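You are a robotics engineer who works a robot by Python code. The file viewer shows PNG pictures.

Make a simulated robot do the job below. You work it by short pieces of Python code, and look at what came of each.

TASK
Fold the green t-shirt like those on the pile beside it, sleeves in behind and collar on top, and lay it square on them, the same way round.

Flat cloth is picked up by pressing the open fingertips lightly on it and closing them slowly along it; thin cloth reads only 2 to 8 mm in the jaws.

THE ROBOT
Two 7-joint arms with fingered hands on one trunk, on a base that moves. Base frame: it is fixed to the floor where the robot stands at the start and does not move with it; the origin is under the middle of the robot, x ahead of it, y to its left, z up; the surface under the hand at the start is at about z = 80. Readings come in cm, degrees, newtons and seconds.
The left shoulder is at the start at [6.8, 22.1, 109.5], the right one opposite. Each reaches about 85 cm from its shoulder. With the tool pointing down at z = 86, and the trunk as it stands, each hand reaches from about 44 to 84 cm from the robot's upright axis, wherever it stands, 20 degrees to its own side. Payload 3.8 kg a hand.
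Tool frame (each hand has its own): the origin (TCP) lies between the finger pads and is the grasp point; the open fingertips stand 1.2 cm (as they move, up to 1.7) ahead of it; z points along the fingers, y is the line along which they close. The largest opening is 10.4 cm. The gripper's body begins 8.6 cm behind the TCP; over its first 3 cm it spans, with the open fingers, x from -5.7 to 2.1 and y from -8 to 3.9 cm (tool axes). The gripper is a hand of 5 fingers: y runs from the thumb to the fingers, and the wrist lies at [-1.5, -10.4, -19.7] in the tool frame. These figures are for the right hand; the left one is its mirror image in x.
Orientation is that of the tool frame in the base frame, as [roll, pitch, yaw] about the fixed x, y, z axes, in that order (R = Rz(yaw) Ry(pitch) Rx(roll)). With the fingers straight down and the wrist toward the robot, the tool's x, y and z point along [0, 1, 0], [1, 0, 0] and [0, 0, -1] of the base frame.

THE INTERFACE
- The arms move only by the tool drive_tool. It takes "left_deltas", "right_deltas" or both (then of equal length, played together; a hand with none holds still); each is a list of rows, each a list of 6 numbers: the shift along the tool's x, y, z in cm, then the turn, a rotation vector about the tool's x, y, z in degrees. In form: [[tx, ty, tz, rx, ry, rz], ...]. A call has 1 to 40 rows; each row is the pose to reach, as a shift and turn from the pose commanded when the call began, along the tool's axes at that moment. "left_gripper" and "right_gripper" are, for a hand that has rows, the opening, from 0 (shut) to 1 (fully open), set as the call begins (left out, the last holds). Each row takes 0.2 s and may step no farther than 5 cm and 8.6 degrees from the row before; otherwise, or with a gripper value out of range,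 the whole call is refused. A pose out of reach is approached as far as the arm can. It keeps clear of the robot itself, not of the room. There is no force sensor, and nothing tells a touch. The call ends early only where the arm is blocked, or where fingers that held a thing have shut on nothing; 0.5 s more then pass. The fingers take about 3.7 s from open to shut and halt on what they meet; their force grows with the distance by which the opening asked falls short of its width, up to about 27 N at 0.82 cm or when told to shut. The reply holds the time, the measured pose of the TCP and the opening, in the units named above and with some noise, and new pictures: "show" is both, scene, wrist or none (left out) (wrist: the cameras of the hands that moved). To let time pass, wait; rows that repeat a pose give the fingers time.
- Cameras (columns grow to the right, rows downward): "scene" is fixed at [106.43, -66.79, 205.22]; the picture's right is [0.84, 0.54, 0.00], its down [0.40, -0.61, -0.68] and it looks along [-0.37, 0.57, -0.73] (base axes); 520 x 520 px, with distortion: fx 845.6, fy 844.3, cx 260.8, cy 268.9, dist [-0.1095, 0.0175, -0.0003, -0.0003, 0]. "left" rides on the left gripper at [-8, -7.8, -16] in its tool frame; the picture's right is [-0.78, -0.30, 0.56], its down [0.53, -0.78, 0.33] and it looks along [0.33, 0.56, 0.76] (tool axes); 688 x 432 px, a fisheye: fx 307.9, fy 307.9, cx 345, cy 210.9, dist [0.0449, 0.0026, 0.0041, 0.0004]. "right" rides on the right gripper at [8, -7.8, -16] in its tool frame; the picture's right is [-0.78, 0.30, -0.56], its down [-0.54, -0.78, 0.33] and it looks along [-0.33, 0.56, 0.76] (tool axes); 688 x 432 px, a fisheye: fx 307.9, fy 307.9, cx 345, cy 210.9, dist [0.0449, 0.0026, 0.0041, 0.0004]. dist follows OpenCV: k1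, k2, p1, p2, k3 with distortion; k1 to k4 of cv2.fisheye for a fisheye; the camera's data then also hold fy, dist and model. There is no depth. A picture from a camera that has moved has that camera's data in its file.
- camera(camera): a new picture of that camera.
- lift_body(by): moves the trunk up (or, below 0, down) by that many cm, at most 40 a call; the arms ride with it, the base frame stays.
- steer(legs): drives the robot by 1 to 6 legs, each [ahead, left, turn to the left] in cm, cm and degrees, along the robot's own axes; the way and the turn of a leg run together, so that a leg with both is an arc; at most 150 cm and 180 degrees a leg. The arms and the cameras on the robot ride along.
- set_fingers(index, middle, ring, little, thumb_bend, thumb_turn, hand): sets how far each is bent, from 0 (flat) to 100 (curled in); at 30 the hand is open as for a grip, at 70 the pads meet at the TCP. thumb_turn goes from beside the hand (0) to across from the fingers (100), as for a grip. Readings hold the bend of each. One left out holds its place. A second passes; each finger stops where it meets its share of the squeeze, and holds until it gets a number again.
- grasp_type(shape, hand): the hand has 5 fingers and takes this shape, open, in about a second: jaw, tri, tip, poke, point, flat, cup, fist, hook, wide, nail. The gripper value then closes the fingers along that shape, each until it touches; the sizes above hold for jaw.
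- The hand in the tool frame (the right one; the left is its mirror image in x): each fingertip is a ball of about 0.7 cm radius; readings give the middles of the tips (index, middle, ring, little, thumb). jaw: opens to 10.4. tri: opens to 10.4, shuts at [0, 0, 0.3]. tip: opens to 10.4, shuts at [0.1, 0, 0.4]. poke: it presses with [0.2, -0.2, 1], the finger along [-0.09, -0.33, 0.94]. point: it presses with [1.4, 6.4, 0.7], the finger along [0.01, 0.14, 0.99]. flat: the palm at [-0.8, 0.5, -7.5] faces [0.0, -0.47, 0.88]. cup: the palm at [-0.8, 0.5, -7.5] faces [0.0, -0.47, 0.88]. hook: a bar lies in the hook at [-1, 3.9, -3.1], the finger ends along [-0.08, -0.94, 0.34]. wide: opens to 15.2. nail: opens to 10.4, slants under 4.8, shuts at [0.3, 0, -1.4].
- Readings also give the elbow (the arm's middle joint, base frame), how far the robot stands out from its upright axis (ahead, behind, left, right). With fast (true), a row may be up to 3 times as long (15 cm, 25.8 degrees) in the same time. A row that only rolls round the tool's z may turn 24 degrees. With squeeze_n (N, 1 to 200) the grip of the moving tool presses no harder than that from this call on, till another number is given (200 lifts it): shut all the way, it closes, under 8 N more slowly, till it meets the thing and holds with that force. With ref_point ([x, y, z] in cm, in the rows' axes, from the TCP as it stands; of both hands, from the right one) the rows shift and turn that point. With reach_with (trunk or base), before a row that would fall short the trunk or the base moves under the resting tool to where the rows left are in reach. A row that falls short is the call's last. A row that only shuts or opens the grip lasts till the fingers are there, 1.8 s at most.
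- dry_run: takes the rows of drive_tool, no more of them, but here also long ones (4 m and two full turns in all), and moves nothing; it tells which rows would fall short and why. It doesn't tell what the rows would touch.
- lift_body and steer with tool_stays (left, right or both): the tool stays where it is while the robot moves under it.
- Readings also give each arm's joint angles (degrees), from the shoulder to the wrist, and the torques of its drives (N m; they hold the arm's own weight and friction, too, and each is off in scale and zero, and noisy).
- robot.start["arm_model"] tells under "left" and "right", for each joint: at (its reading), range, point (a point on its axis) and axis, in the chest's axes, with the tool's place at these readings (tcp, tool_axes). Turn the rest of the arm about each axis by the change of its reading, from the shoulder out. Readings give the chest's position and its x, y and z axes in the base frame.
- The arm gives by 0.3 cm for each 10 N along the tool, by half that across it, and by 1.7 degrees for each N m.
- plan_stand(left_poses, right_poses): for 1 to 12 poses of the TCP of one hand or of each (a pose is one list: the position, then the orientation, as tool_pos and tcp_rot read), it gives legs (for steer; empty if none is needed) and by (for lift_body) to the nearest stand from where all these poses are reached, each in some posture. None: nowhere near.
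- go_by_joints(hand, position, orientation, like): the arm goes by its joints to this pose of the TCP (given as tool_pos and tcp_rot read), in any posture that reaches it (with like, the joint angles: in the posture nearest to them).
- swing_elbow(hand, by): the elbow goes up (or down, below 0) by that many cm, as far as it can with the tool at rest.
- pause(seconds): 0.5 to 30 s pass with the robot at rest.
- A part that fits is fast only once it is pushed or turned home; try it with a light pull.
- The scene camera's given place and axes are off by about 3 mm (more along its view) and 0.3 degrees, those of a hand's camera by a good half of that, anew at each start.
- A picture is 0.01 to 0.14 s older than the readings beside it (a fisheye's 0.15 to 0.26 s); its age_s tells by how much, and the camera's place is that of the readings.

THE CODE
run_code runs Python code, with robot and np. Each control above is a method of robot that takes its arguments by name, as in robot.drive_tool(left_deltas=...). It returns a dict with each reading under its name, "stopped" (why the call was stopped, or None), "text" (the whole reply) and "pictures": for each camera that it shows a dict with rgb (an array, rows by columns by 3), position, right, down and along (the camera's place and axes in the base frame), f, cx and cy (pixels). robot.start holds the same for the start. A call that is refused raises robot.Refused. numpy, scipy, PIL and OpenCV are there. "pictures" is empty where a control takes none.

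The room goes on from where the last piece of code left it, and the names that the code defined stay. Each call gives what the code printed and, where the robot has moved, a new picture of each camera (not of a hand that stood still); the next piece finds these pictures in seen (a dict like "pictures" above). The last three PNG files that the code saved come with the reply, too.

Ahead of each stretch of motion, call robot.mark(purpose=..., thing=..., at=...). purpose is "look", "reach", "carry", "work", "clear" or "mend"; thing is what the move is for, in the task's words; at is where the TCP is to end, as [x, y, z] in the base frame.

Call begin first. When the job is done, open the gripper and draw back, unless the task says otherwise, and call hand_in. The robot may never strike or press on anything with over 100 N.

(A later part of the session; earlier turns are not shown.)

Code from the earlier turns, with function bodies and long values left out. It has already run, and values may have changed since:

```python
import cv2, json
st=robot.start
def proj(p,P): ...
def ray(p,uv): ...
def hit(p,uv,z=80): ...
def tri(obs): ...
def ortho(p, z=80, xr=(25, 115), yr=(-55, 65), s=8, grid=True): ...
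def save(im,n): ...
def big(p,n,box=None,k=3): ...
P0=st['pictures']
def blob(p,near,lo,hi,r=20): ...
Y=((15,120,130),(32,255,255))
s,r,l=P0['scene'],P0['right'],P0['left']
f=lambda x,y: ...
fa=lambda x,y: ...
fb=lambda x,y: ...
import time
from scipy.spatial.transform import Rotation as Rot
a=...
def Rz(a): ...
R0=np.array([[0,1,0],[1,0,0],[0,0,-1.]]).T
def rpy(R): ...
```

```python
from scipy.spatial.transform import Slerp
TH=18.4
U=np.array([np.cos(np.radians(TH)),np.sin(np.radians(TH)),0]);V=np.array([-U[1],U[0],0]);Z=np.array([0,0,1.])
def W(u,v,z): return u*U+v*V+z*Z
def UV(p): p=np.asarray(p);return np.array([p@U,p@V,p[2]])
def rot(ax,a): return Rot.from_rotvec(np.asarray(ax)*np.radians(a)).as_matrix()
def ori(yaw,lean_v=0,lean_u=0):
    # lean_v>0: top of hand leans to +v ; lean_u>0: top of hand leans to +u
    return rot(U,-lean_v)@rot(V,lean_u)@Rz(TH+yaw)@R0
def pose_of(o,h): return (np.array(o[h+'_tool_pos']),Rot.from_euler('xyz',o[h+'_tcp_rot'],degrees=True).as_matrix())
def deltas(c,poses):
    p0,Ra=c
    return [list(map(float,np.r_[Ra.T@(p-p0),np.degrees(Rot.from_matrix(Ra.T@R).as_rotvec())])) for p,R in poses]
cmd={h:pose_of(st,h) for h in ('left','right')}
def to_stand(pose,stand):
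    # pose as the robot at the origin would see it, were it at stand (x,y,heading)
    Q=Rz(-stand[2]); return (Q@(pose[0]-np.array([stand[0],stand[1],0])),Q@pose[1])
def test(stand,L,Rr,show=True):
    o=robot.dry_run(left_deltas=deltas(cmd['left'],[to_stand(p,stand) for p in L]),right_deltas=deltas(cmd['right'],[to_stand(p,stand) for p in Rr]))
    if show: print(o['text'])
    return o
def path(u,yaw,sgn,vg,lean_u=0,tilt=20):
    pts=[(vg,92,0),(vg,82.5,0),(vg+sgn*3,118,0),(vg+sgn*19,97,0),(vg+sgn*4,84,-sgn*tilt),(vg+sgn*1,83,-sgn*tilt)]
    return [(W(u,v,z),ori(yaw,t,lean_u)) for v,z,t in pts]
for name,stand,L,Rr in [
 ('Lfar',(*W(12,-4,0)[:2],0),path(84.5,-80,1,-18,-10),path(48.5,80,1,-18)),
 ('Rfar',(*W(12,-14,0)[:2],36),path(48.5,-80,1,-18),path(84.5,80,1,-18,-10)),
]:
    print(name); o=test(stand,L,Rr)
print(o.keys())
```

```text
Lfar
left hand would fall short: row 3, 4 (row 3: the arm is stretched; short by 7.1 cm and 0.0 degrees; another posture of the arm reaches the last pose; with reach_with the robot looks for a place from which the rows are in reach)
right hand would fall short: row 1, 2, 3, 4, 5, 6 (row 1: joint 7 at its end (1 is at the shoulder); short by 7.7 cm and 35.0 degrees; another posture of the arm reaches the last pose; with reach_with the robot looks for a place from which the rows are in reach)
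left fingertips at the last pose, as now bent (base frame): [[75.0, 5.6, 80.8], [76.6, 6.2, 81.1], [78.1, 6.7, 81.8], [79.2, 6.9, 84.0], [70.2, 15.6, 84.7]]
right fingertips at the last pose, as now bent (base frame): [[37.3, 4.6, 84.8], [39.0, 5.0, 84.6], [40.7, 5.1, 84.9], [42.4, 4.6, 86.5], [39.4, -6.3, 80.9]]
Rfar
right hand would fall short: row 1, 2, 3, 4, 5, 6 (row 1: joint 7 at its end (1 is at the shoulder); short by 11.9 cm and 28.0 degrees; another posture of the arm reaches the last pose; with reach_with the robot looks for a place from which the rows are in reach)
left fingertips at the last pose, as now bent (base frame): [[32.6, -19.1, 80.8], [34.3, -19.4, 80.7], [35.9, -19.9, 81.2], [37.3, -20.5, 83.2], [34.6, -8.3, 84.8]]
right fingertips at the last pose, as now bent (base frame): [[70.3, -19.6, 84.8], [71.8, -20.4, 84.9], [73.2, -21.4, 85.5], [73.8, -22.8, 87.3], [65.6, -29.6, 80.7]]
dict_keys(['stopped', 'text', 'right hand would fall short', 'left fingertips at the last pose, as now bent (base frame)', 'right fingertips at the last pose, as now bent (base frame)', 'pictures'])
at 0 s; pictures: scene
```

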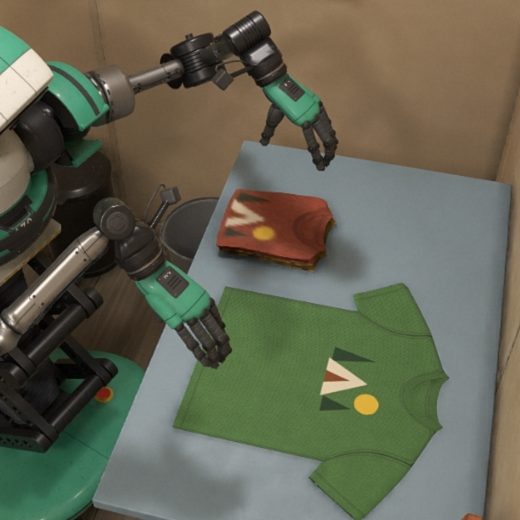

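```python
from scipy.optimize import least_squares
AM=st['arm_model']
CH_p=np.array(st['chest position']);CH_R=np.array(st['chest axes']).T
def fk(h,q,pts=False):
    m=AM[h];R=np.eye(3);t=np.zeros(3);P=[]
    for i in range(7):
        ax=np.array(m['axis'][i]);ax=ax/np.linalg.norm(ax);pt=np.array(m['point'][i])
        P.append(R@pt+t)
        a=np.radians(q[i]-m['at'][i]);K=np.array([[0,-ax[2],ax[1]],[ax[2],0,-ax[0]],[-ax[1],ax[0],0]])
        Ri=np.eye(3)+np.sin(a)*K+(1-np.cos(a))*K@K
        t=t+R@(pt-Ri@pt);R=R@Ri
    p=R@np.array(m['tcp'])+t;Rt=R@np.array(m['tool_axes']).T
    if pts: return p,Rt,np.array(P)
    return p,Rt
def ik(h,pose,q0,chest=(CH_p,CH_R),margin=3,w=0.01):
    p=chest[1].T@(pose[0]-chest[0]);R=chest[1].T@pose[1]
    lo,hi=np.array(AM[h]['range']).T;lo=lo+margin;hi=hi-margin
    q0=np.clip(q0,lo+1e-3,hi-1e-3)
    def f(q):
        a,b=fk(h,q);E=R.T@b
        e=np.array([E[2,1]-E[1,2],E[0,2]-E[2,0],E[1,0]-E[0,1]])/2
        ang=np.arctan2(np.linalg.norm(e),(np.trace(E)-1)/2);e=e/max(np.linalg.norm(e),1e-9)*ang
        return np.r_[a-p,e*25,(q-q0)*w]
    o=least_squares(f,q0,bounds=(lo,hi),xtol=1e-4,ftol=1e-4)
    return o.x,np.linalg.norm(o.fun[:6])
def track(h,poses,stand,q0,n=3):
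    out=[];q=np.array(q0,float)
    for P in poses:
        q,e=ik(h,to_stand(P,stand),q,w=0.003);out.append((q.round(0),round(e,1)))
    return out
qL=st['left_joint angles'];qR=st['right_joint angles']
for h in ('left','right'):
    p,R,P=fk(h,st[h+'_joint angles'],True);print(CH_R@p+CH_p,(P@CH_R.T+CH_p).round(1))
t0=time.time()
for hd in (0,-15,-30):
  stand=(*W(13,-2,0)[:2],hd)
  for lu in (-10,-25):
    print('left far hd',hd,lu); 
    for x in track('left',path(84.5,-80,1,-18,lu),stand,qL): print('  ',x)
  for yaw in (80,45,-90):
    print('right near hd',hd,yaw)
    for x in track('right',path(48.5,yaw,1,-18),stand,qR): print('  ',x)
print(time.time()-t0)
```

```text
[ 49.02622963  33.57217967 109.67851551] [[  6.8  15.2 109.5]
 [  6.8  22.1 109.5]
 [  9.3  30.5 108.6]
 [ 17.5  49.4 108.5]
 [ 25.4  46.5 115.5]
 [ 38.6  35.1 129.4]
 [ 41.9  35.1 125. ]]
[ 55.33605612  -6.25931539 105.81594414] [[  6.8 -15.2 109.5]
 [  6.8 -22.1 109.5]
 [ 14.3 -26.6 109.4]
 [ 33.3 -34.7 110.5]
 [ 38.9 -26.7 115.4]
 [ 44.8  -7.7 125.5]
 [ 48.1  -7.7 121.1]]
left far hd 0 -10
   (array([ 89.,  13., -51.,  45.,  72., -69., -43.]), np.float64(0.0))
   (array([ 81.,  12., -52.,  42.,  72., -60., -48.]), np.float64(0.0))
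   (array([122.,  -0., -28.,  11.,  56., -86., -52.]), np.float64(1.8))
   (array([107.,  14., -26.,   5.,  60., -88., -76.]), np.float64(5.3))
   (array([ 84.,   3., -40.,  34.,  44., -77., -49.]), np.float64(0.0))
   (array([ 93.,  -7., -40.,  11.,  46., -68., -55.]), np.float64(0.2))
left far hd 0 -25
   (array([ 83.,  23., -57.,  67.,  64., -58., -35.]), np.float64(0.0))
   (array([ 76.,  22., -60.,  63.,  61., -49., -37.]), np.float64(0.0))
   (array([114.,  13., -51.,  43.,  72., -80., -43.]), np.float64(0.0))
   (array([ 79.,  50., -48.,  84.,  80., -65., -45.]), np.float64(0.0))
   (array([ 84.,  19., -67.,  60.,  56., -65., -37.]), np.float64(0.0))
   (array([ 85.,  13., -68.,  53.,  56., -63., -37.]), np.float64(0.0))
right near hd 0 80
   (array([ 156.,   31., -144.,  139.,  -95.,    9., -169.]), np.float64(9.3))
   (array([ 139.,   30., -144.,  132., -106.,    9., -169.]), np.float64(6.5))
   (array([  95.,   13.,  -28.,  107.,  -78.,  112., -169.]), np.float64(7.0))
   (array([ 107.,   18.,  -81.,  119.,  -90.,   61., -169.]), np.float64(3.8))
   (array([ 131.,   34., -144.,  116., -161.,  -29., -116.]), np.float64(1.3))
   (array([ 127.,   38., -144.,  113., -161.,  -31., -120.]), np.float64(3.3))
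right near hd 0 45
   (array([  77.,   53.,  -61.,  134., -103.,   70., -167.]), np.float64(0.0))
   (array([  68.,   55.,  -70.,  132., -116.,   60., -169.]), np.float64(0.0))
   (array([ 112.,   33.,  -50.,  109.,  -77.,   94., -160.]), np.float64(0.0))
   (array([  97.,   15.,  -74.,  122., -111.,   78., -137.]), np.float64(0.0))
   (array([  98.,   59., -106.,  131.,  -98.,   24., -169.]), np.float64(0.0))
   (array([ 130.,   51., -142.,  131.,  -90.,    4., -169.]), np.float64(1.0))
right near hd 0 -90
   (array([ 122.,   15., -102.,  114.,  -83.,  112.,  -14.]), np.float64(0.0))
   (array([ 113.,   11., -112.,  113.,  -92.,  105.,  -10.]), np.float64(0.0))
   (array([ 167.,    7., -111.,   90.,  -50.,  112.,  -45.]), np.float64(1.9))
   (array([133., -20., -98.,  83., -65., 112., -12.]), np.float64(0.4))
   (array([ 122.,   17., -113.,  117.,  -83.,   83.,  -14.]), np.float64(0.0))
   (array([ 122.,   22., -116.,  119.,  -86.,   82.,  -16.]), np.float64(0.0))
left far hd -15 -10
   (array([ 78.,  42., -46.,  71.,  74., -71., -32.]), np.float64(0.0))
   (array([ 69.,  41., -47.,  69.,  73., -61., -36.]), np.float64(0.0))
   (array([114.,  30., -46.,  44.,  75., -95., -37.]), np.float64(0.0))
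   (array([ 78.,  72., -49.,  83.,  99., -72., -43.]), np.float64(0.0))
   (array([ 85.,  41., -67.,  66.,  72., -73., -31.]), np.float64(0.0))
   (array([ 85.,  35., -68.,  60.,  71., -72., -31.]), np.float64(0.0))
left far hd -15 -25
   (array([ 74.,  49., -50.,  86.,  64., -59., -26.]), np.float64(0.0))
   (array([ 66.,  48., -53.,  84.,  60., -48., -26.]), np.float64(0.0))
   (array([106.,  40., -46.,  67.,  71., -87., -33.]), np.float64(0.0))
   (array([ 81.,  83., -59.,  98.,  95., -54., -43.]), np.float64(0.0))
   (array([ 85.,  49., -74.,  82.,  62., -63., -25.]), np.float64(0.0))
   (array([ 85.,  43., -75.,  77.,  61., -62., -24.]), np.float64(0.0))
right near hd -15 80
   (array([ 154.,    4., -143.,  106., -161.,  -42.,  -99.]), np.float64(0.0))
   (array([ 141.,    3., -144.,  107., -161.,  -30., -107.]), np.float64(1.2))
   (array([ 167.,    3., -133.,   77., -161.,  -79.,  -75.]), np.float64(2.5))
   (array([ 162.,  -13., -124.,   99., -155.,  -37.,  -78.]), np.float64(0.0))
   (array([ 127.,   14., -137.,  103., -161.,  -38., -113.]), np.float64(0.0))
   (array([ 127.,   16., -140.,  100., -161.,  -41., -115.]), np.float64(0.0))
right near hd -15 45
   (array([ 111.,   35.,  -95.,  122.,  -90.,   50., -169.]), np.float64(0.5))
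   (array([ 102.,   34., -103.,  119., -103.,   42., -169.]), np.float64(0.0))
   (array([ 115.,   16.,  -55.,   97.,  -77.,   89., -169.]), np.float64(0.0))
   (array([ 101.,    1.,  -78.,  111., -106.,   70., -146.]), np.float64(0.0))
   (array([ 110.,   33., -116.,  120.,  -90.,   16., -169.]), np.float64(1.4))
   (array([ 116.,   34., -124.,  121.,  -90.,   10., -169.]), np.float64(2.5))
right near hd -15 -90
   (array([119.,  -2., -99., 102., -89., 112., -24.]), np.float64(0.0))
   (array([ 111.,   -5., -108.,  100.,  -96.,  105.,  -20.]), np.float64(0.0))
   (array([ 167.,   -9., -106.,   75.,  -51.,  112.,  -56.]), np.float64(0.3))
   (array([131., -20., -90.,  90., -73., 107., -18.]), np.float64(5.8))
   (array([ 117.,    1., -107.,  104.,  -86.,   87.,  -23.]), np.float64(0.0))
   (array([ 116.,    6., -109.,  106.,  -88.,   85.,  -26.]), np.float64(0.0))
left far hd -30 -10
   (array([ 62.,  71., -37.,  87.,  84., -65., -27.]), np.float64(0.0))
   (array([ 52.,  70., -40.,  85.,  84., -52., -30.]), np.float64(0.0))
   (array([ 107.,   56.,  -40.,   64.,   77., -101.,  -30.]), np.float64(0.0))
   (array([ 98., 102., -76.,  92., 111., -66., -47.]), np.float64(0.0))
   (array([ 94.,  71., -86.,  83.,  84., -64., -24.]), np.float64(0.0))
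   (array([ 93.,  66., -86.,  79.,  83., -64., -23.]), np.float64(0.0))
left far hd -30 -25
   (array([ 62.,  79., -46., 100.,  73., -50., -19.]), np.float64(0.0))
   (array([ 54.,  78., -51.,  97.,  66., -38., -16.]), np.float64(0.0))
   (array([102.,  64., -41.,  82.,  75., -91., -30.]), np.float64(0.0))
   (array([100., 110., -80., 105., 102., -51., -47.]), np.float64(0.0))
   (array([ 93.,  77., -89.,  97.,  68., -56., -18.]), np.float64(0.0))
   (array([ 93.,  71., -89.,  93.,  66., -56., -16.]), np.float64(0.0))
right near hd -30 80
   (array([ 149.,  -11., -135.,   91., -161.,  -50., -100.]), np.float64(0.0))
   (array([ 137.,  -15., -139.,   90., -161.,  -42., -106.]), np.float64(0.0))
   (array([ 165.,   -9., -124.,   66., -161.,  -82.,  -77.]), np.float64(0.0))
   (array([ 158.,  -20., -114.,   92., -161.,  -40.,  -79.]), np.float64(1.5))
   (array([ 123.,   -5., -132.,   87., -161.,  -47., -110.]), np.float64(0.0))
   (array([ 122.,   -4., -135.,   84., -161.,  -51., -113.]), np.float64(0.0))
right near hd -30 45
   (array([ 113.,   16.,  -96.,  113.,  -90.,   46., -169.]), np.float64(2.8))
   (array([ 120.,    8., -118.,  110.,  -90.,   24., -169.]), np.float64(1.7))
   (array([ 108.,   -6.,  -46.,   91.,  -90.,   96., -169.]), np.float64(3.0))
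   (array([  92.,  -16.,  -74.,  101., -109.,   75., -159.]), np.float64(0.0))
   (array([ 108.,   15., -111.,  112.,  -90.,   18., -169.]), np.float64(3.5))
   (array([ 112.,   16., -117.,  113.,  -90.,   12., -169.]), np.float64(4.6))
right near hd -30 -90
   (array([117., -18., -95.,  90., -96., 112., -35.]), np.float64(0.0))
   (array([ 106.,  -20., -104.,   88., -105.,  107.,  -32.]), np.float64(0.0))
   (array([164., -20., -95.,  64., -58., 112., -63.]), np.float64(0.7))
   (array([151., -20., -90.,  97., -63.,  87., -29.]), np.float64(10.5))
   (array([ 130.,  -20., -113.,   92.,  -71.,   73.,  -36.]), np.float64(0.0))
   (array([ 130.,  -16., -116.,   93.,  -73.,   71.,  -38.]), np.float64(0.0))
2.9713025093078613
at 0 s; pictures: none, as the robot has not moved
```

```python
qRf=[83,72,-33,112,77,-98,31]
def pr(lst):
    for q,e in lst: print('  ',q.astype(int).tolist(),float(e))
for hd,v0 in ((0,-2),(0,-8),(-10,-2),(-10,2)):
  stand=(*W(13,v0,0)[:2],hd)
  print('stand',np.round(stand,1))
  print(' left');pr(track('left',path(84.5,-80,1,-18,-20),stand,qL))
  print(' right');pr(track('right',path(48.5,80,1,-18),stand,qRf))
# step 2 symmetric
for u0,v0,hd in ((13,-2,0),(13,-8,18),(0,20,18),(5,10,18),(5,5,30)):
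  stand=(*W(u0,v0,0)[:2],hd); print('stand',np.round(stand,1))
  for h,sg,q in (('left',1,qL),('right',-1,qRf)):
    P=[(W(u,v+sg*7,z),ori(-sg*30,0,0)) for u,v,z in [(68,-8.6,83),(66,5,112),(63,24,112),(44,24,89)]]
    print(' ',h);pr(track(h,P,stand,q))
```

```text
stand [13.   2.2  0. ]
 left
   [85, 20, -55, 61, 67, -62, -37] 0.0
   [77, 19, -57, 58, 66, -53, -41] 0.0
   [118, 8, -50, 29, 74, -82, -47] 0.0
   [80, 47, -46, 79, 82, -71, -46] 0.0
   [85, 16, -65, 54, 60, -68, -39] 0.0
   [86, 9, -66, 45, 59, -65, -40] 0.0
 right
   [65, 41, -46, 121, 93, -86, -29] 0.0
   [55, 43, -52, 119, 85, -77, -37] 0.0
   [104, 23, -41, 97, 112, -103, -12] 0.0
   [86, 13, -64, 112, 85, -79, -4] 0.0
   [51, 46, -51, 117, 101, -63, -48] 0.0
   [48, 49, -49, 115, 105, -64, -53] 0.0
stand [14.9 -3.5  0. ]
 left
   [81, 29, -52, 70, 70, -64, -39] 0.0
   [73, 29, -54, 67, 68, -54, -43] 0.0
   [113, 19, -48, 44, 76, -86, -45] 0.0
   [78, 54, -44, 80, 88, -71, -52] 0.0
   [82, 27, -63, 65, 61, -69, -40] 0.0
   [83, 22, -64, 60, 60, -68, -39] 0.0
 right
   [69, 33, -53, 121, 88, -84, -21] 0.0
   [59, 36, -59, 119, 79, -75, -28] 0.0
   [106, 15, -44, 96, 108, -100, -7] 0.0
   [89, 3, -68, 105, 82, -76, 0] 0.0
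   [56, 40, -60, 118, 94, -57, -39] 0.0
   [54, 43, -58, 117, 98, -58, -45] 0.0
stand [ 13.    2.2 -10. ]
 left
   [79, 38, -51, 76, 67, -63, -31] 0.0
   [70, 37, -54, 73, 65, -53, -33] 0.0
   [111, 28, -48, 53, 73, -87, -37] 0.0
   [77, 68, -49, 89, 91, -65, -43] 0.0
   [83, 36, -67, 70, 63, -68, -31] 0.0
   [84, 31, -68, 64, 61, -67, -31] 0.0
 right
   [70, 27, -52, 111, 91, -88, -33] 0.0
   [61, 29, -58, 110, 84, -80, -41] 0.0
   [105, 10, -43, 88, 110, -103, -19] 0.0
   [87, 1, -67, 104, 87, -79, -10] 0.0
   [56, 31, -56, 107, 99, -69, -50] 0.0
   [55, 34, -55, 106, 102, -71, -55] 0.0
stand [ 11.7   6.  -10. ]
 left
   [82, 31, -54, 69, 65, -62, -30] 0.0
   [74, 31, -56, 67, 63, -52, -32] 0.0
   [113, 22, -50, 45, 71, -85, -38] 0.0
   [78, 62, -49, 88, 85, -66, -39] 0.0
   [85, 29, -67, 63, 61, -68, -31] 0.0
   [86, 22, -68, 55, 60, -66, -32] 0.0
 right
   [69, 31, -49, 110, 94, -91, -38] 0.0
   [60, 33, -54, 108, 87, -83, -46] 0.0
   [104, 15, -42, 87, 112, -106, -23] 0.0
   [85, 7, -64, 107, 89, -81, -14] 0.0
   [55, 34, -52, 106, 102, -73, -54] 0.0
   [54, 36, -50, 103, 105, -75, -59] 0.0
stand [13.   2.2  0. ]
  left
   [58, 58, -53, 121, 45, -71, 44] 0.0
   [84, 70, -28, 115, 85, -101, 26] 0.0
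   [22, 73, 47, 108, 88, -112, -1] 0.0
   [-18, 13, 83, 141, 85, -112, -32] 2.9
  right
   [72, 22, -63, 91, 55, -67, 11] 0.0
   [105, -4, -54, 74, 66, -92, 23] 0.0
   [139, -20, -90, 59, 105, -63, 37] 2.2
   [119, -20, -96, 105, 64, -68, 87] 0.0
stand [14.9 -3.5 18. ]
  left
   [65, 40, -59, 108, 48, -70, 29] 0.0
   [92, 48, -38, 101, 80, -100, 15] 0.0
   [84, 70, -28, 92, 92, -99, -10] 0.0
   [94, 132, -87, 137, 110, -51, -31] 0.0
  right
   [65, 41, -58, 108, 49, -70, 27] 0.0
   [103, 10, -53, 87, 63, -99, 36] 0.0
   [118, -20, -65, 53, 65, -87, 41] 0.0
   [97, -14, -89, 102, 49, -90, 85] 0.0
stand [-6.3 19.  18. ]
  left
   [93, -20, -90, 27, 69, -46, 24] 2.6
   [120, -2, -76, 40, 82, -77, 15] 0.0
   [115, 34, -72, 75, 86, -81, 13] 0.0
   [93, 66, -83, 135, 62, -64, 45] 0.0
  right
   [71, 44, -42, 58, 76, -65, -30] 0.0
   [102, 32, -45, 63, 71, -93, -6] 0.0
   [104, 15, -51, 69, 64, -92, 15] 0.0
   [70, 41, -61, 130, 48, -85, 46] 0.0
stand [ 1.6 11.1 18. ]
  left
   [79, 3, -68, 66, 44, -65, 29] 0.0
   [102, 17, -50, 76, 64, -94, 19] 0.0
   [94, 42, -38, 89, 74, -99, 7] 0.0
   [72, 92, -62, 141, 77, -55, 24] 1.6
  right
   [64, 50, -47, 86, 69, -63, -6] 0.0
   [101, 30, -49, 80, 71, -94, 12] 0.0
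   [106, 6, -56, 73, 63, -92, 29] 0.0
   [79, 23, -74, 127, 42, -92, 63] 0.0
stand [ 3.2  6.3 30. ]
  left
   [81, -8, -69, 55, 49, -61, 18] 0.0
   [105, 6, -51, 63, 67, -89, 9] 0.0
   [99, 29, -43, 73, 74, -95, -4] 0.0
   [68, 78, -57, 134, 77, -59, 14] 0.0
  right
   [56, 68, -46, 99, 71, -56, 7] 0.0
   [99, 43, -48, 91, 71, -97, 22] 0.0
   [106, 16, -57, 79, 62, -96, 37] 0.0
   [80, 26, -74, 129, 42, -97, 72] 0.0
at 0 s; pictures: none, as the robot has not moved
```

```python
def orthoUV(p,z=81.8,ur=(36,100),vr=(-42,42),s=12,step=5,marks=()):
    us=np.arange(ur[1],ur[0],-1/s); vs=np.arange(vr[1],vr[0],-1/s)
    A,B=np.meshgrid(us,vs,indexing='ij')
    Pw=A[...,None]*U+B[...,None]*V+z*Z
    uv=proj(p,Pw).astype(np.float32)
    im=np.ascontiguousarray(cv2.remap(p['rgb'],uv[...,0],uv[...,1],cv2.INTER_CUBIC))
    ov=im.copy()
    for x in range(int(np.ceil(ur[0]/step)*step),int(ur[1])+1,step):
        r_=int((ur[1]-x)*s); cv2.line(ov,(0,r_),(im.shape[1],r_),(255,255,255),1)
    for y in range(int(np.ceil(vr[0]/step)*step),int(vr[1])+1,step):
        c=int((vr[1]-y)*s); cv2.line(ov,(c,0),(c,im.shape[0]),(255,255,255),1)
    im=cv2.addWeighted(im,0.75,ov,0.25,0)
    for x in range(int(np.ceil(ur[0]/step)*step),int(ur[1])+1,step): cv2.putText(im,str(x),(2,int((ur[1]-x)*s)-2),0,0.45,(255,255,0),1)
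    for y in range(int(np.ceil(vr[0]/step)*step),int(vr[1])+1,step): cv2.putText(im,str(y),(int((vr[1]-y)*s)+2,12),0,0.45,(255,255,0),1)
    for u,v in marks: cv2.drawMarker(im,(int((vr[1]-v)*s),int((ur[1]-u)*s)),(255,0,255),cv2.MARKER_CROSS,12,1)
    return im
save(orthoUV(s,81.8,marks=[(84.5,-18),(48.5,-18)]),'a.png')
save(np.hstack([orthoUV(s,86.7,(36,70),(8,40),18),orthoUV(l,86.7,(36,70),(8,40),18)]),'b.png')
save(orthoUV(r,81.8,marks=[(84.5,-18),(48.5,-18)]),'c.png')
```

```text
at 0 s; pictures: a.png, b.png, c.png
```

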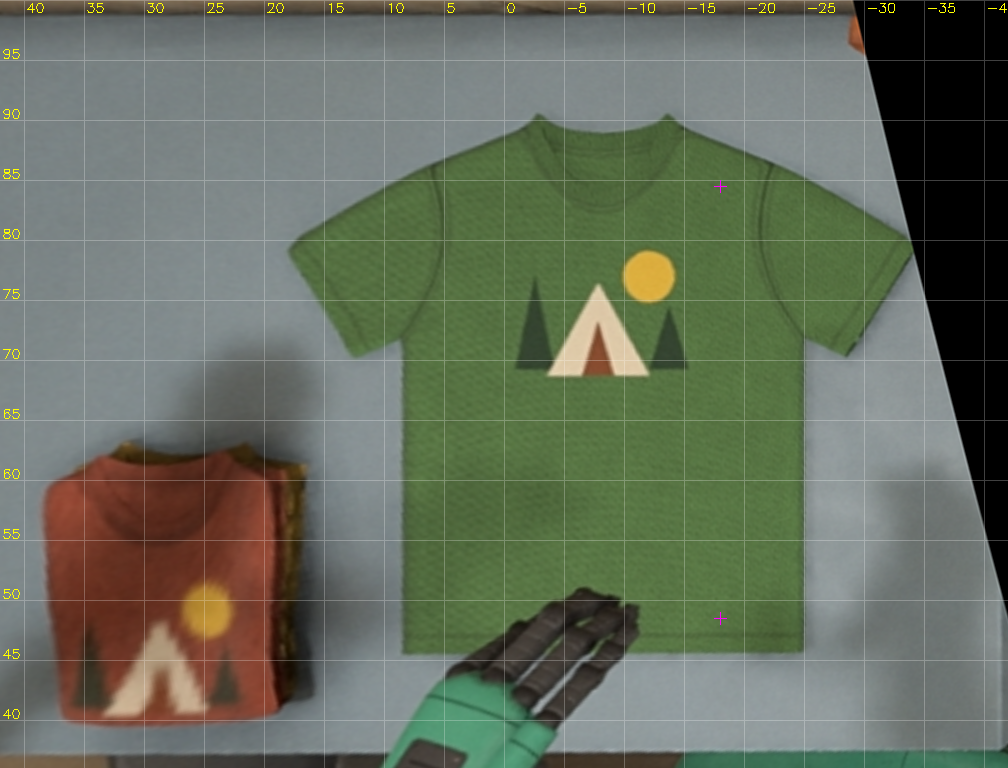

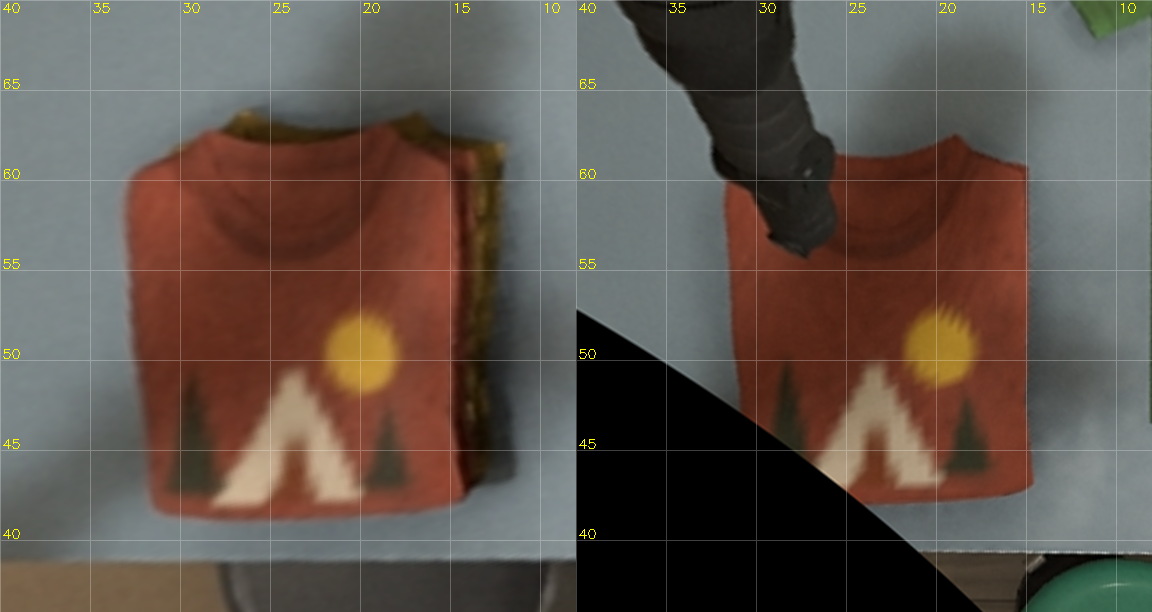

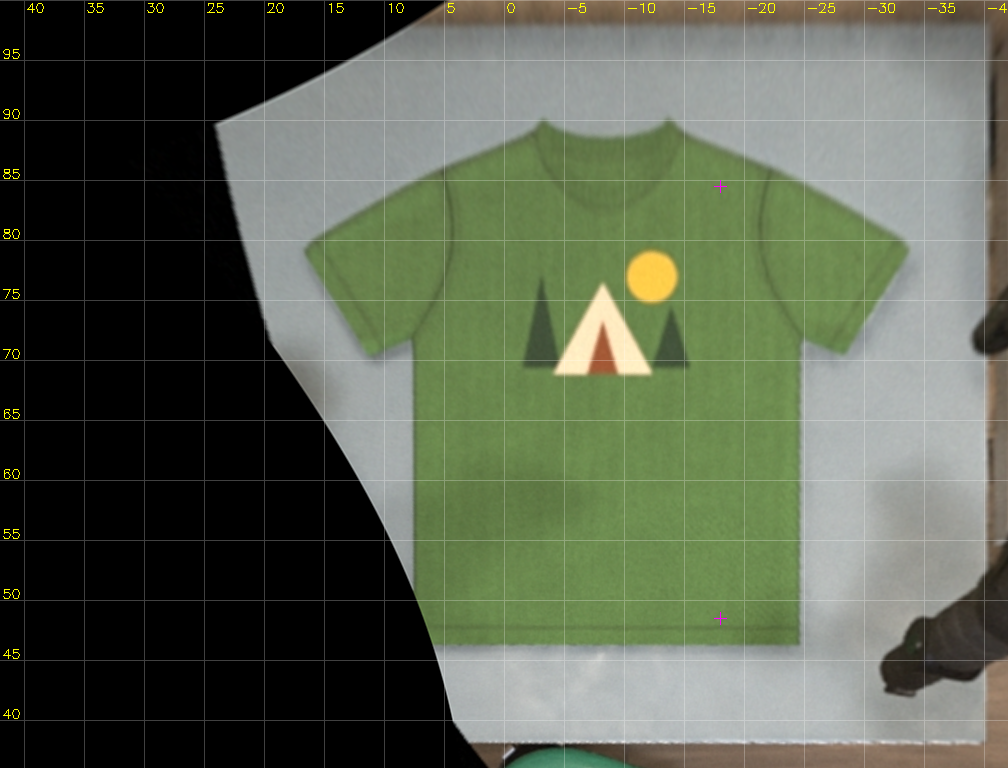

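```python
robot.mark(purpose='reach',thing='green t-shirt',at=list(map(float,W(48.5,-17.6,91))))
o=robot.steer(legs=[[13.5,-4,-4]])
print(o['text'])
last=o
```

```text
t: 2.2
left_tool_pos: [64.68, 25.49, 109.62]
left_tcp_rot: [-179.8, 0.2, 85.8]
left_gripper_width: 10.38
left_shape: jaw
left_bend: [30.0, 30.0, 30.0, 30.0, 30.0, 97.0]
left_fingertips: [[-0.6, 5.8, 0.32], [1.1, 5.83, 0.41], [2.82, 6.02, -0.03], [4.29, 5.67, -1.89], [-0.01, -5.9, 0.22]]
left_joint angles: [83.4, 72.0, -33.1, 111.7, 77.6, -98.2, 31.0]
left_joint torques: [10.72, 2.47, 7.17, -0.24, -0.41, 0.6, 0.04]
left_elbow: [34.3, 43.49, 108.5]
right_tool_pos: [68.08, -14.74, 105.71]
right_tcp_rot: [179.8, 0.1, 85.9]
right_gripper_width: 10.37
right_shape: jaw
right_bend: [30.0, 30.0, 30.0, 30.0, 30.0, 97.0]
right_fingertips: [[0.63, 5.79, 0.23], [-1.11, 5.93, 0.34], [-2.83, 5.92, -0.04], [-4.34, 5.69, -1.92], [-0.01, -5.95, 0.22]]
right_joint angles: [100.8, 30.6, -62.3, 102.0, -120.8, 101.4, -119.8]
right_joint torques: [19.61, 2.24, 4.35, 2.41, -0.48, -0.42, -0.03]
right_elbow: [43.9, -41.5, 110.39]
trunk travel left (down, up): [-17.8, 27.8]
robot x, y, heading: [13.23, -4.59, -4.2]
stands out: [63.0, 35.0, 57.0, 42.0]
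chest position: [16.14, -4.65, 110.26]
chest axes: [[0.9767, -0.0705, -0.2027], [0.072, 0.9974, 0.0], [0.2021, -0.0146, 0.9792]]
at 2 s; pictures: scene, right, left
```

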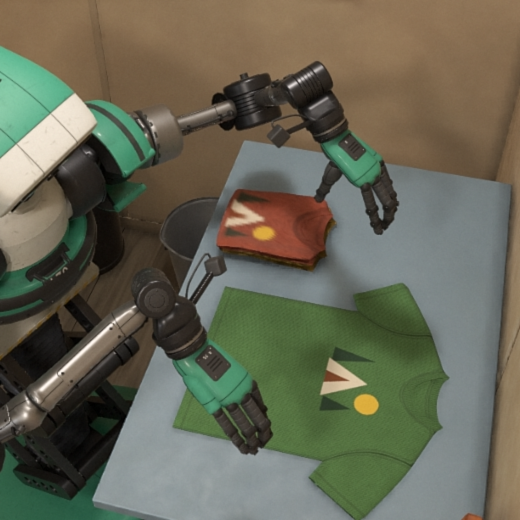

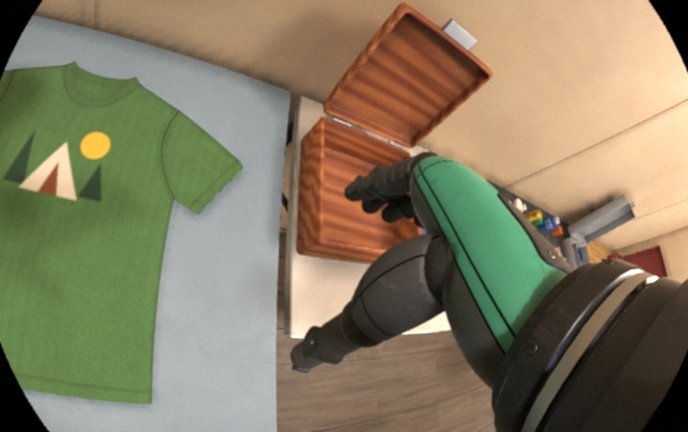

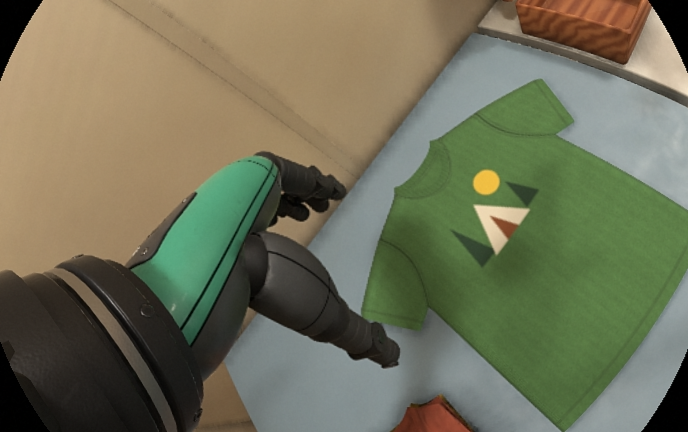

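```python
P1=dict(seen)
def chest(o): return (np.array(o['chest position']),np.array(o['chest axes']).T)
ch=chest(last)
tg=(W(48.5,-17.6,92),ori(85))
qg,e=ik('right',tg,np.array([62,35,-54,115,88,-84,-30.]),ch,w=0.003);print(qg.round(),e)
q0=np.array(last['right_joint angles'])
for t in np.linspace(0,1,11):
    p,R,P=fk('right',q0+(qg-q0)*t,True)
    print(round(t,1),UV(ch[1]@p+ch[0]).round(0),'wrist',UV(ch[1]@P[6]+ch[0]).round(0),'elbow',UV(ch[1]@P[3]+ch[0]).round(0))
print(UV(last['left_tool_pos']))
save(np.hstack([orthoUV(P1['right'],81.8,(40,95),(-40,20),10),orthoUV(P1['left'],81.8,(40,95),(-40,20),10)]),'a.png')
```

```text
[ 72.  23. -55. 110.  88. -87. -29.] 0.0005317606410557885
0.0 [ 60. -35. 106.] wrist [ 53. -34. 121.] elbow [ 29. -53. 110.]
0.1 [ 59. -23. 105.] wrist [ 53. -31. 119.] elbow [ 29. -53. 109.]
0.2 [ 55. -14. 111.] wrist [ 52. -28. 119.] elbow [ 29. -53. 108.]
0.3 [ 54.  -9. 119.] wrist [ 51. -26. 120.] elbow [ 29. -52. 106.]
0.4 [ 55. -11. 127.] wrist [ 52. -26. 121.] elbow [ 29. -52. 105.]
0.5 [ 61. -15. 131.] wrist [ 53. -26. 120.] elbow [ 29. -52. 104.]
0.6 [ 67. -20. 127.] wrist [ 54. -27. 119.] elbow [ 29. -51. 102.]
0.7 [ 71. -22. 117.] wrist [ 55. -27. 116.] elbow [ 29. -51. 101.]
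0.8 [ 69. -21. 105.] wrist [ 54. -26. 113.] elbow [ 29. -50. 100.]
0.9 [ 60. -19.  96.] wrist [ 52. -25. 109.] elbow [ 29. -50.  98.]
1.0 [ 49. -18.  92.] wrist [ 49. -25. 107.] elbow [ 29. -49.  97.]
[ 69.41919438   3.77066983 109.62      ]
at 2 s; pictures: a.png
```

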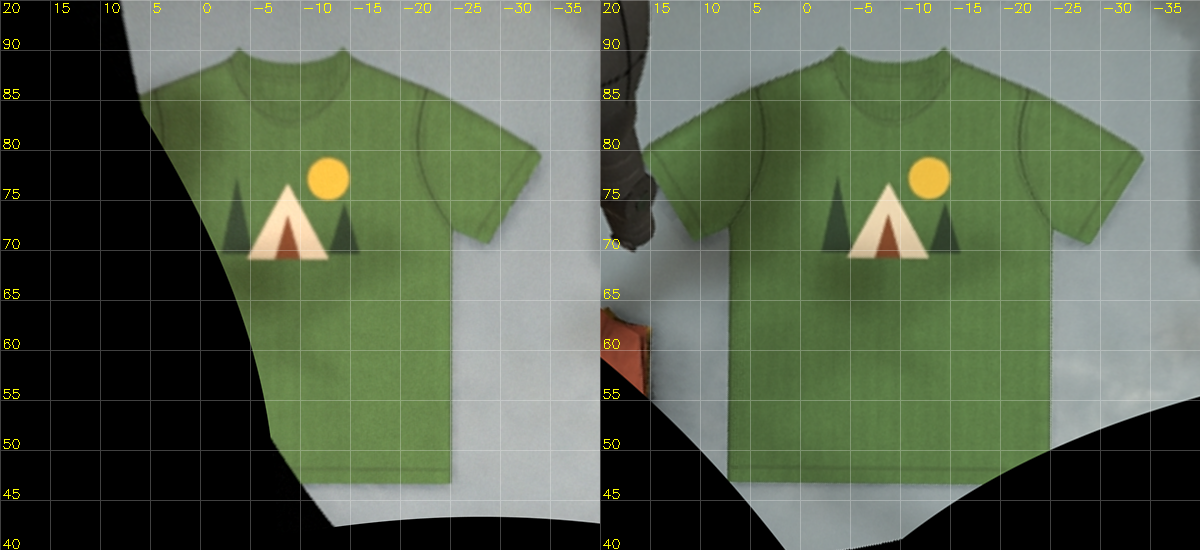

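```python
VF=-17.9
tg=(W(49.0,VF,92),ori(88))
robot.mark(purpose='reach',thing='green t-shirt (hem, on the right fold line)',at=list(map(float,tg[0])))
try:
    o=robot.go_by_joints(hand='right',position=list(map(float,tg[0])),orientation=list(map(float,rpy(tg[1]))),like=list(map(float,qg)))
    print(o['text']);last=o
except robot.Refused as e: print('refused',e)
```

```text
t: 7.7
left_tool_pos: [64.57, 25.49, 109.64]
left_tcp_rot: [-179.9, 0.2, 85.8]
left_gripper_width: 10.38
left_shape: jaw
left_bend: [30.0, 30.0, 30.0, 30.0, 30.0, 97.0]
left_fingertips: [[-0.6, 5.8, 0.32], [1.1, 5.83, 0.41], [2.82, 6.02, -0.03], [4.29, 5.67, -1.89], [-0.01, -5.9, 0.22]]
left_joint angles: [83.4, 72.0, -33.1, 111.7, 77.6, -98.1, 31.0]
left_joint torques: [10.06, 2.54, 7.14, -0.01, -0.4, 0.7, 0.06]
left_elbow: [34.3, 43.49, 108.5]
right_tool_pos: [52.18, -1.55, 91.97]
right_tcp_rot: [-179.9, 0.1, -163.6]
right_gripper_width: 10.38
right_shape: jaw
right_bend: [30.0, 30.0, 30.0, 30.0, 30.0, 97.0]
right_fingertips: [[0.63, 5.79, 0.23], [-1.11, 5.93, 0.34], [-2.83, 5.92, -0.04], [-4.34, 5.69, -1.92], [-0.01, -5.95, 0.22]]
right_joint angles: [71.9, 21.5, -54.7, 107.9, 89.8, -88.2, -33.3]
right_joint torques: [16.29, 0.39, 3.99, 5.99, 0.52, 0.68, -0.1]
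right_elbow: [42.9, -37.3, 97.11]
trunk travel left (down, up): [-17.8, 27.8]
robot x, y, heading: [13.22, -4.59, -4.2]
stands out: [57.0, 35.0, 57.0, 38.0]
chest position: [16.06, -4.64, 110.27]
chest axes: [[0.9769, -0.0705, -0.2018], [0.0719, 0.9974, -0.0001], [0.2013, -0.0144, 0.9794]]
at 8 s; pictures: scene, right
```

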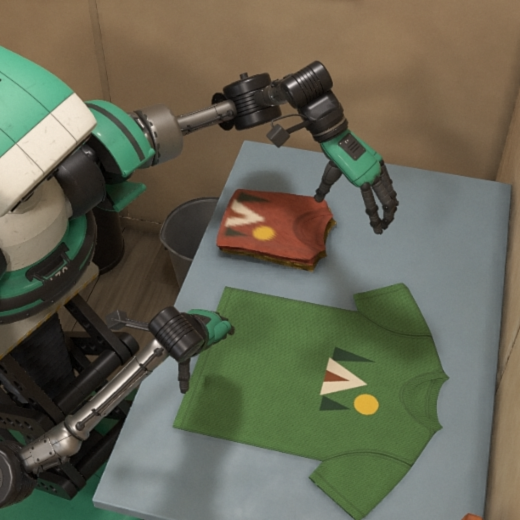

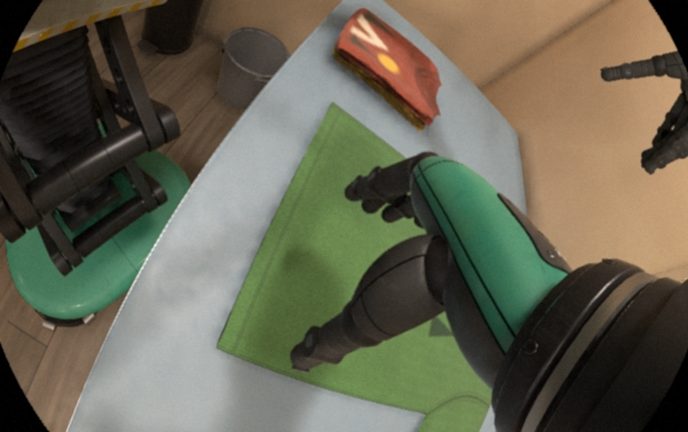

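```python
from scipy.interpolate import PchipInterpolator
from scipy.spatial.transform import RotationSpline
cmd={'left':pose_of(last,'left'),'right':tg}
def sample(c,wps,n,ts=None,ease=True):
    P=[c]+list(wps)
    if ts is None:
        d=[0]+[max(np.linalg.norm(P[i+1][0]-P[i][0]),0.5*np.degrees(Rot.from_matrix(P[i][1].T@P[i+1][1]).magnitude()),1e-3) for i in range(len(P)-1)]
        ts=np.cumsum(d)
    ts=np.array(ts,float)/ts[-1]
    fp=PchipInterpolator(ts,np.array([p[0] for p in P])); sl=Slerp(ts,Rot.from_matrix(np.array([p[1] for p in P])))
    x=np.arange(1,n+1)/n
    if ease: x=0.5*x+0.5*(3*x**2-2*x**3)
    x=np.clip(x,0,1)
    return [(fp(t),sl(t).as_matrix()) for t in x]
def brief(o):
    print('t',o['t'],'stopped',o['stopped'])
    for h in ('left','right'):
        p,R=pose_of(o,h)
        tips=np.array(o[h+'_fingertips'])@R.T+p
        print(h,'uvz',UV(p).round(2),'err',(UV(p)-UV(cmd[h][0])).round(2),'ang',round(np.degrees(Rot.from_matrix(cmd[h][1].T@R).magnitude()),1),'w',o[h+'_gripper_width'],'bend',o[h+'_bend'])
        print('    tipz',tips[:,2].round(2),'q',o[h+'_joint angles'],'tq',o[h+'_joint torques'])
    for ln in o['text'].split('\n'):
        if 'short' in ln or 'block' in ln or 'stop' in ln: print(ln)
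def move(L=None,Rr=None,n=10,gl=None,gr=None,ts=None,ease=True,dry=False,**kw):
    global last
    a={};S={}
    for h,w in (('left',L),('right',Rr)):
        if w is not None:
            S[h]=sample(cmd[h],w,n,ts,ease); a[h+'_deltas']=deltas(cmd[h],S[h])
    if dry:
        o=robot.dry_run(**a); print(o['text']); return o
    if gl is not None: a['left_gripper']=gl
    if gr is not None: a['right_gripper']=gr
    o=robot.drive_tool(**a,**kw)
    for h in S: cmd[h]=S[h][-1]
    last=o; brief(o); return o
OL=ori(-88,0,-12);OR=ori(88)
Lw=[(W(80,-12,99),ori(-62,0,-10)),(W(84.6,VF,87),OL)];Rw=[(W(49,VF,89.5),OR),(W(49,VF,87),OR)]
o=move(Lw,Rw,n=16,ts=[0,0.62,1],dry=True)
if 'short' not in o['text']:
    robot.mark(purpose='reach',thing='green t-shirt (shoulder and hem, on the right fold line)',at=list(map(float,Lw[-1][0])))
    o=move(Lw,Rw,n=16,ts=[0,0.62,1],gl=0.5,gr=0.5)
    print(o['left_fingertips'],o['right_fingertips'])
```

```text
every row is in reach
left fingertips at the last pose, as now bent (base frame): [[87.4, 4.1, 86.6], [89.0, 4.6, 86.9], [90.6, 5.1, 87.6], [91.5, 5.7, 89.8], [83.9, 15.3, 86.8]]
right fingertips at the last pose, as now bent (base frame): [[49.9, 3.9, 86.7], [51.5, 4.5, 86.6], [53.2, 4.9, 87.0], [54.7, 5.2, 88.9], [53.8, -7.2, 86.8]]
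t 11.4 stopped None
left uvz [ 84.56 -17.88  86.95] err [-0.04  0.02 -0.05] ang 0.2 w 5.18 bend [50.0, 50.0, 50.0, 50.0, 50.0, 100.0]
    tipz [86.4  86.76 87.55 88.95 86.68] q [80.3, 26.9, -47.0, 52.1, 77.5, -70.5, -57.2] tq [18.5, 1.53, 5.86, 4.4, 0.39, 0.7, 0.11]
right uvz [ 48.98 -17.92  87.  ] err [-0.02 -0.02  0.  ] ang 0.2 w 5.1 bend [50.0, 50.0, 50.0, 50.0, 50.0, 100.0]
    tipz [86.59 86.61 87.07 88.2  86.77] q [66.8, 23.3, -57.6, 108.0, 85.8, -84.3, -37.1] tq [16.33, 0.24, 4.35, 7.62, 0.67, 0.56, 0.04]
[[-0.59, 3.32, 0.46], [1.08, 3.41, 0.44], [2.71, 3.34, -0.03], [4.15, 3.67, -1.16], [0.07, -3.49, 0.27]] [[0.62, 3.29, 0.4], [-1.03, 3.26, 0.39], [-2.74, 3.32, -0.07], [-4.35, 3.62, -1.19], [0.02, -3.46, 0.24]]
at 11 s; pictures: scene, right, left
```

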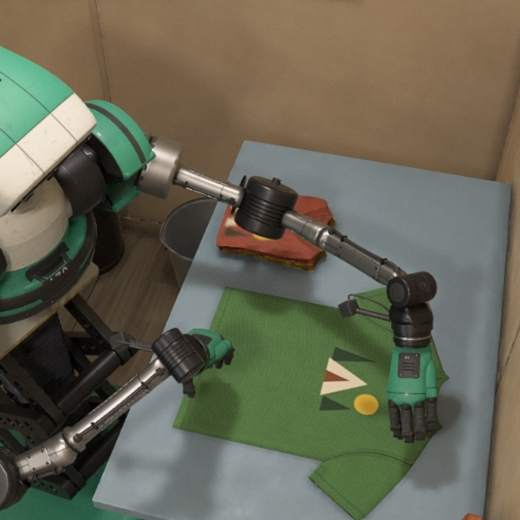

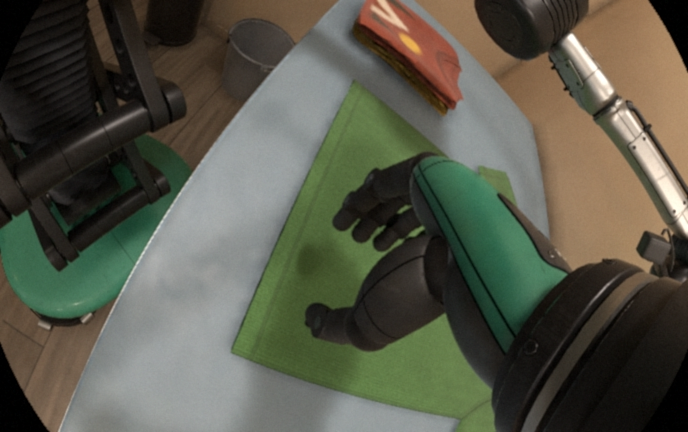

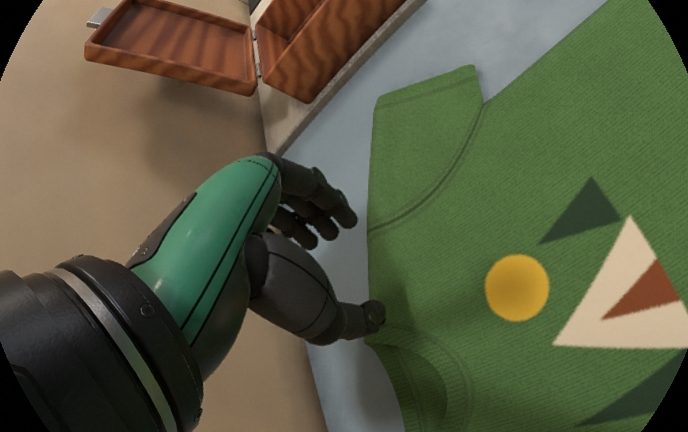

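```python
P2=dict(seen)
big(P2['left'],'a.png',(330,270,530,432),6)
big(P2['right'],'b.png',(330,0,500,130),7)
a=[(P2['left'],blob(P2['left'],(517,288),(15,120,90),(30,255,255),r=45)),(P1['left'],blob(P1['left'],(486,182),*Y)),(P1['right'],blob(P1['right'],(96,145),*Y)),(l,blob(l,(482,97),*Y)),(r,blob(r,(202,113),*Y))]
X,res=tri(a);print(UV(X),res)
print(UV(tri([a[0],a[1]])[0]),UV(tri([a[0],a[3]])[0]),UV(tri([a[0],a[2]])[0]))
X,res=tri([(P2['right'],(231.5,351.5)),(P1['right'],(152,404)),(r,(244.5,335))]);print('hemR',UV(X),res)
save(np.hstack([orthoUV(P2['right'],81.8,(36,66),(-32,12),14),orthoUV(P2['left'],81.8,(65,95),(-38,2),14)]),'c.png')
```

```text
[ 77.1446113  -12.71517992  81.64057596] [array([2.9, 1.8]), array([-0.2,  1.4]), array([-0.4,  0.3]), array([-0.8, -0.5]), array([2.8, 0.3])]
[ 77.22883691 -12.8979937   81.7243753 ] [ 77.36441055 -12.99478609  81.04376651] [ 77.16495814 -12.84197456  81.81696378]
hemR [ 46.34623691 -24.97316764  80.6994692 ] [array([-0.7,  3.8]), array([-1.9,  0.2]), array([-0.3,  0.1])]
at 11 s; pictures: a.png, b.png, c.png
```

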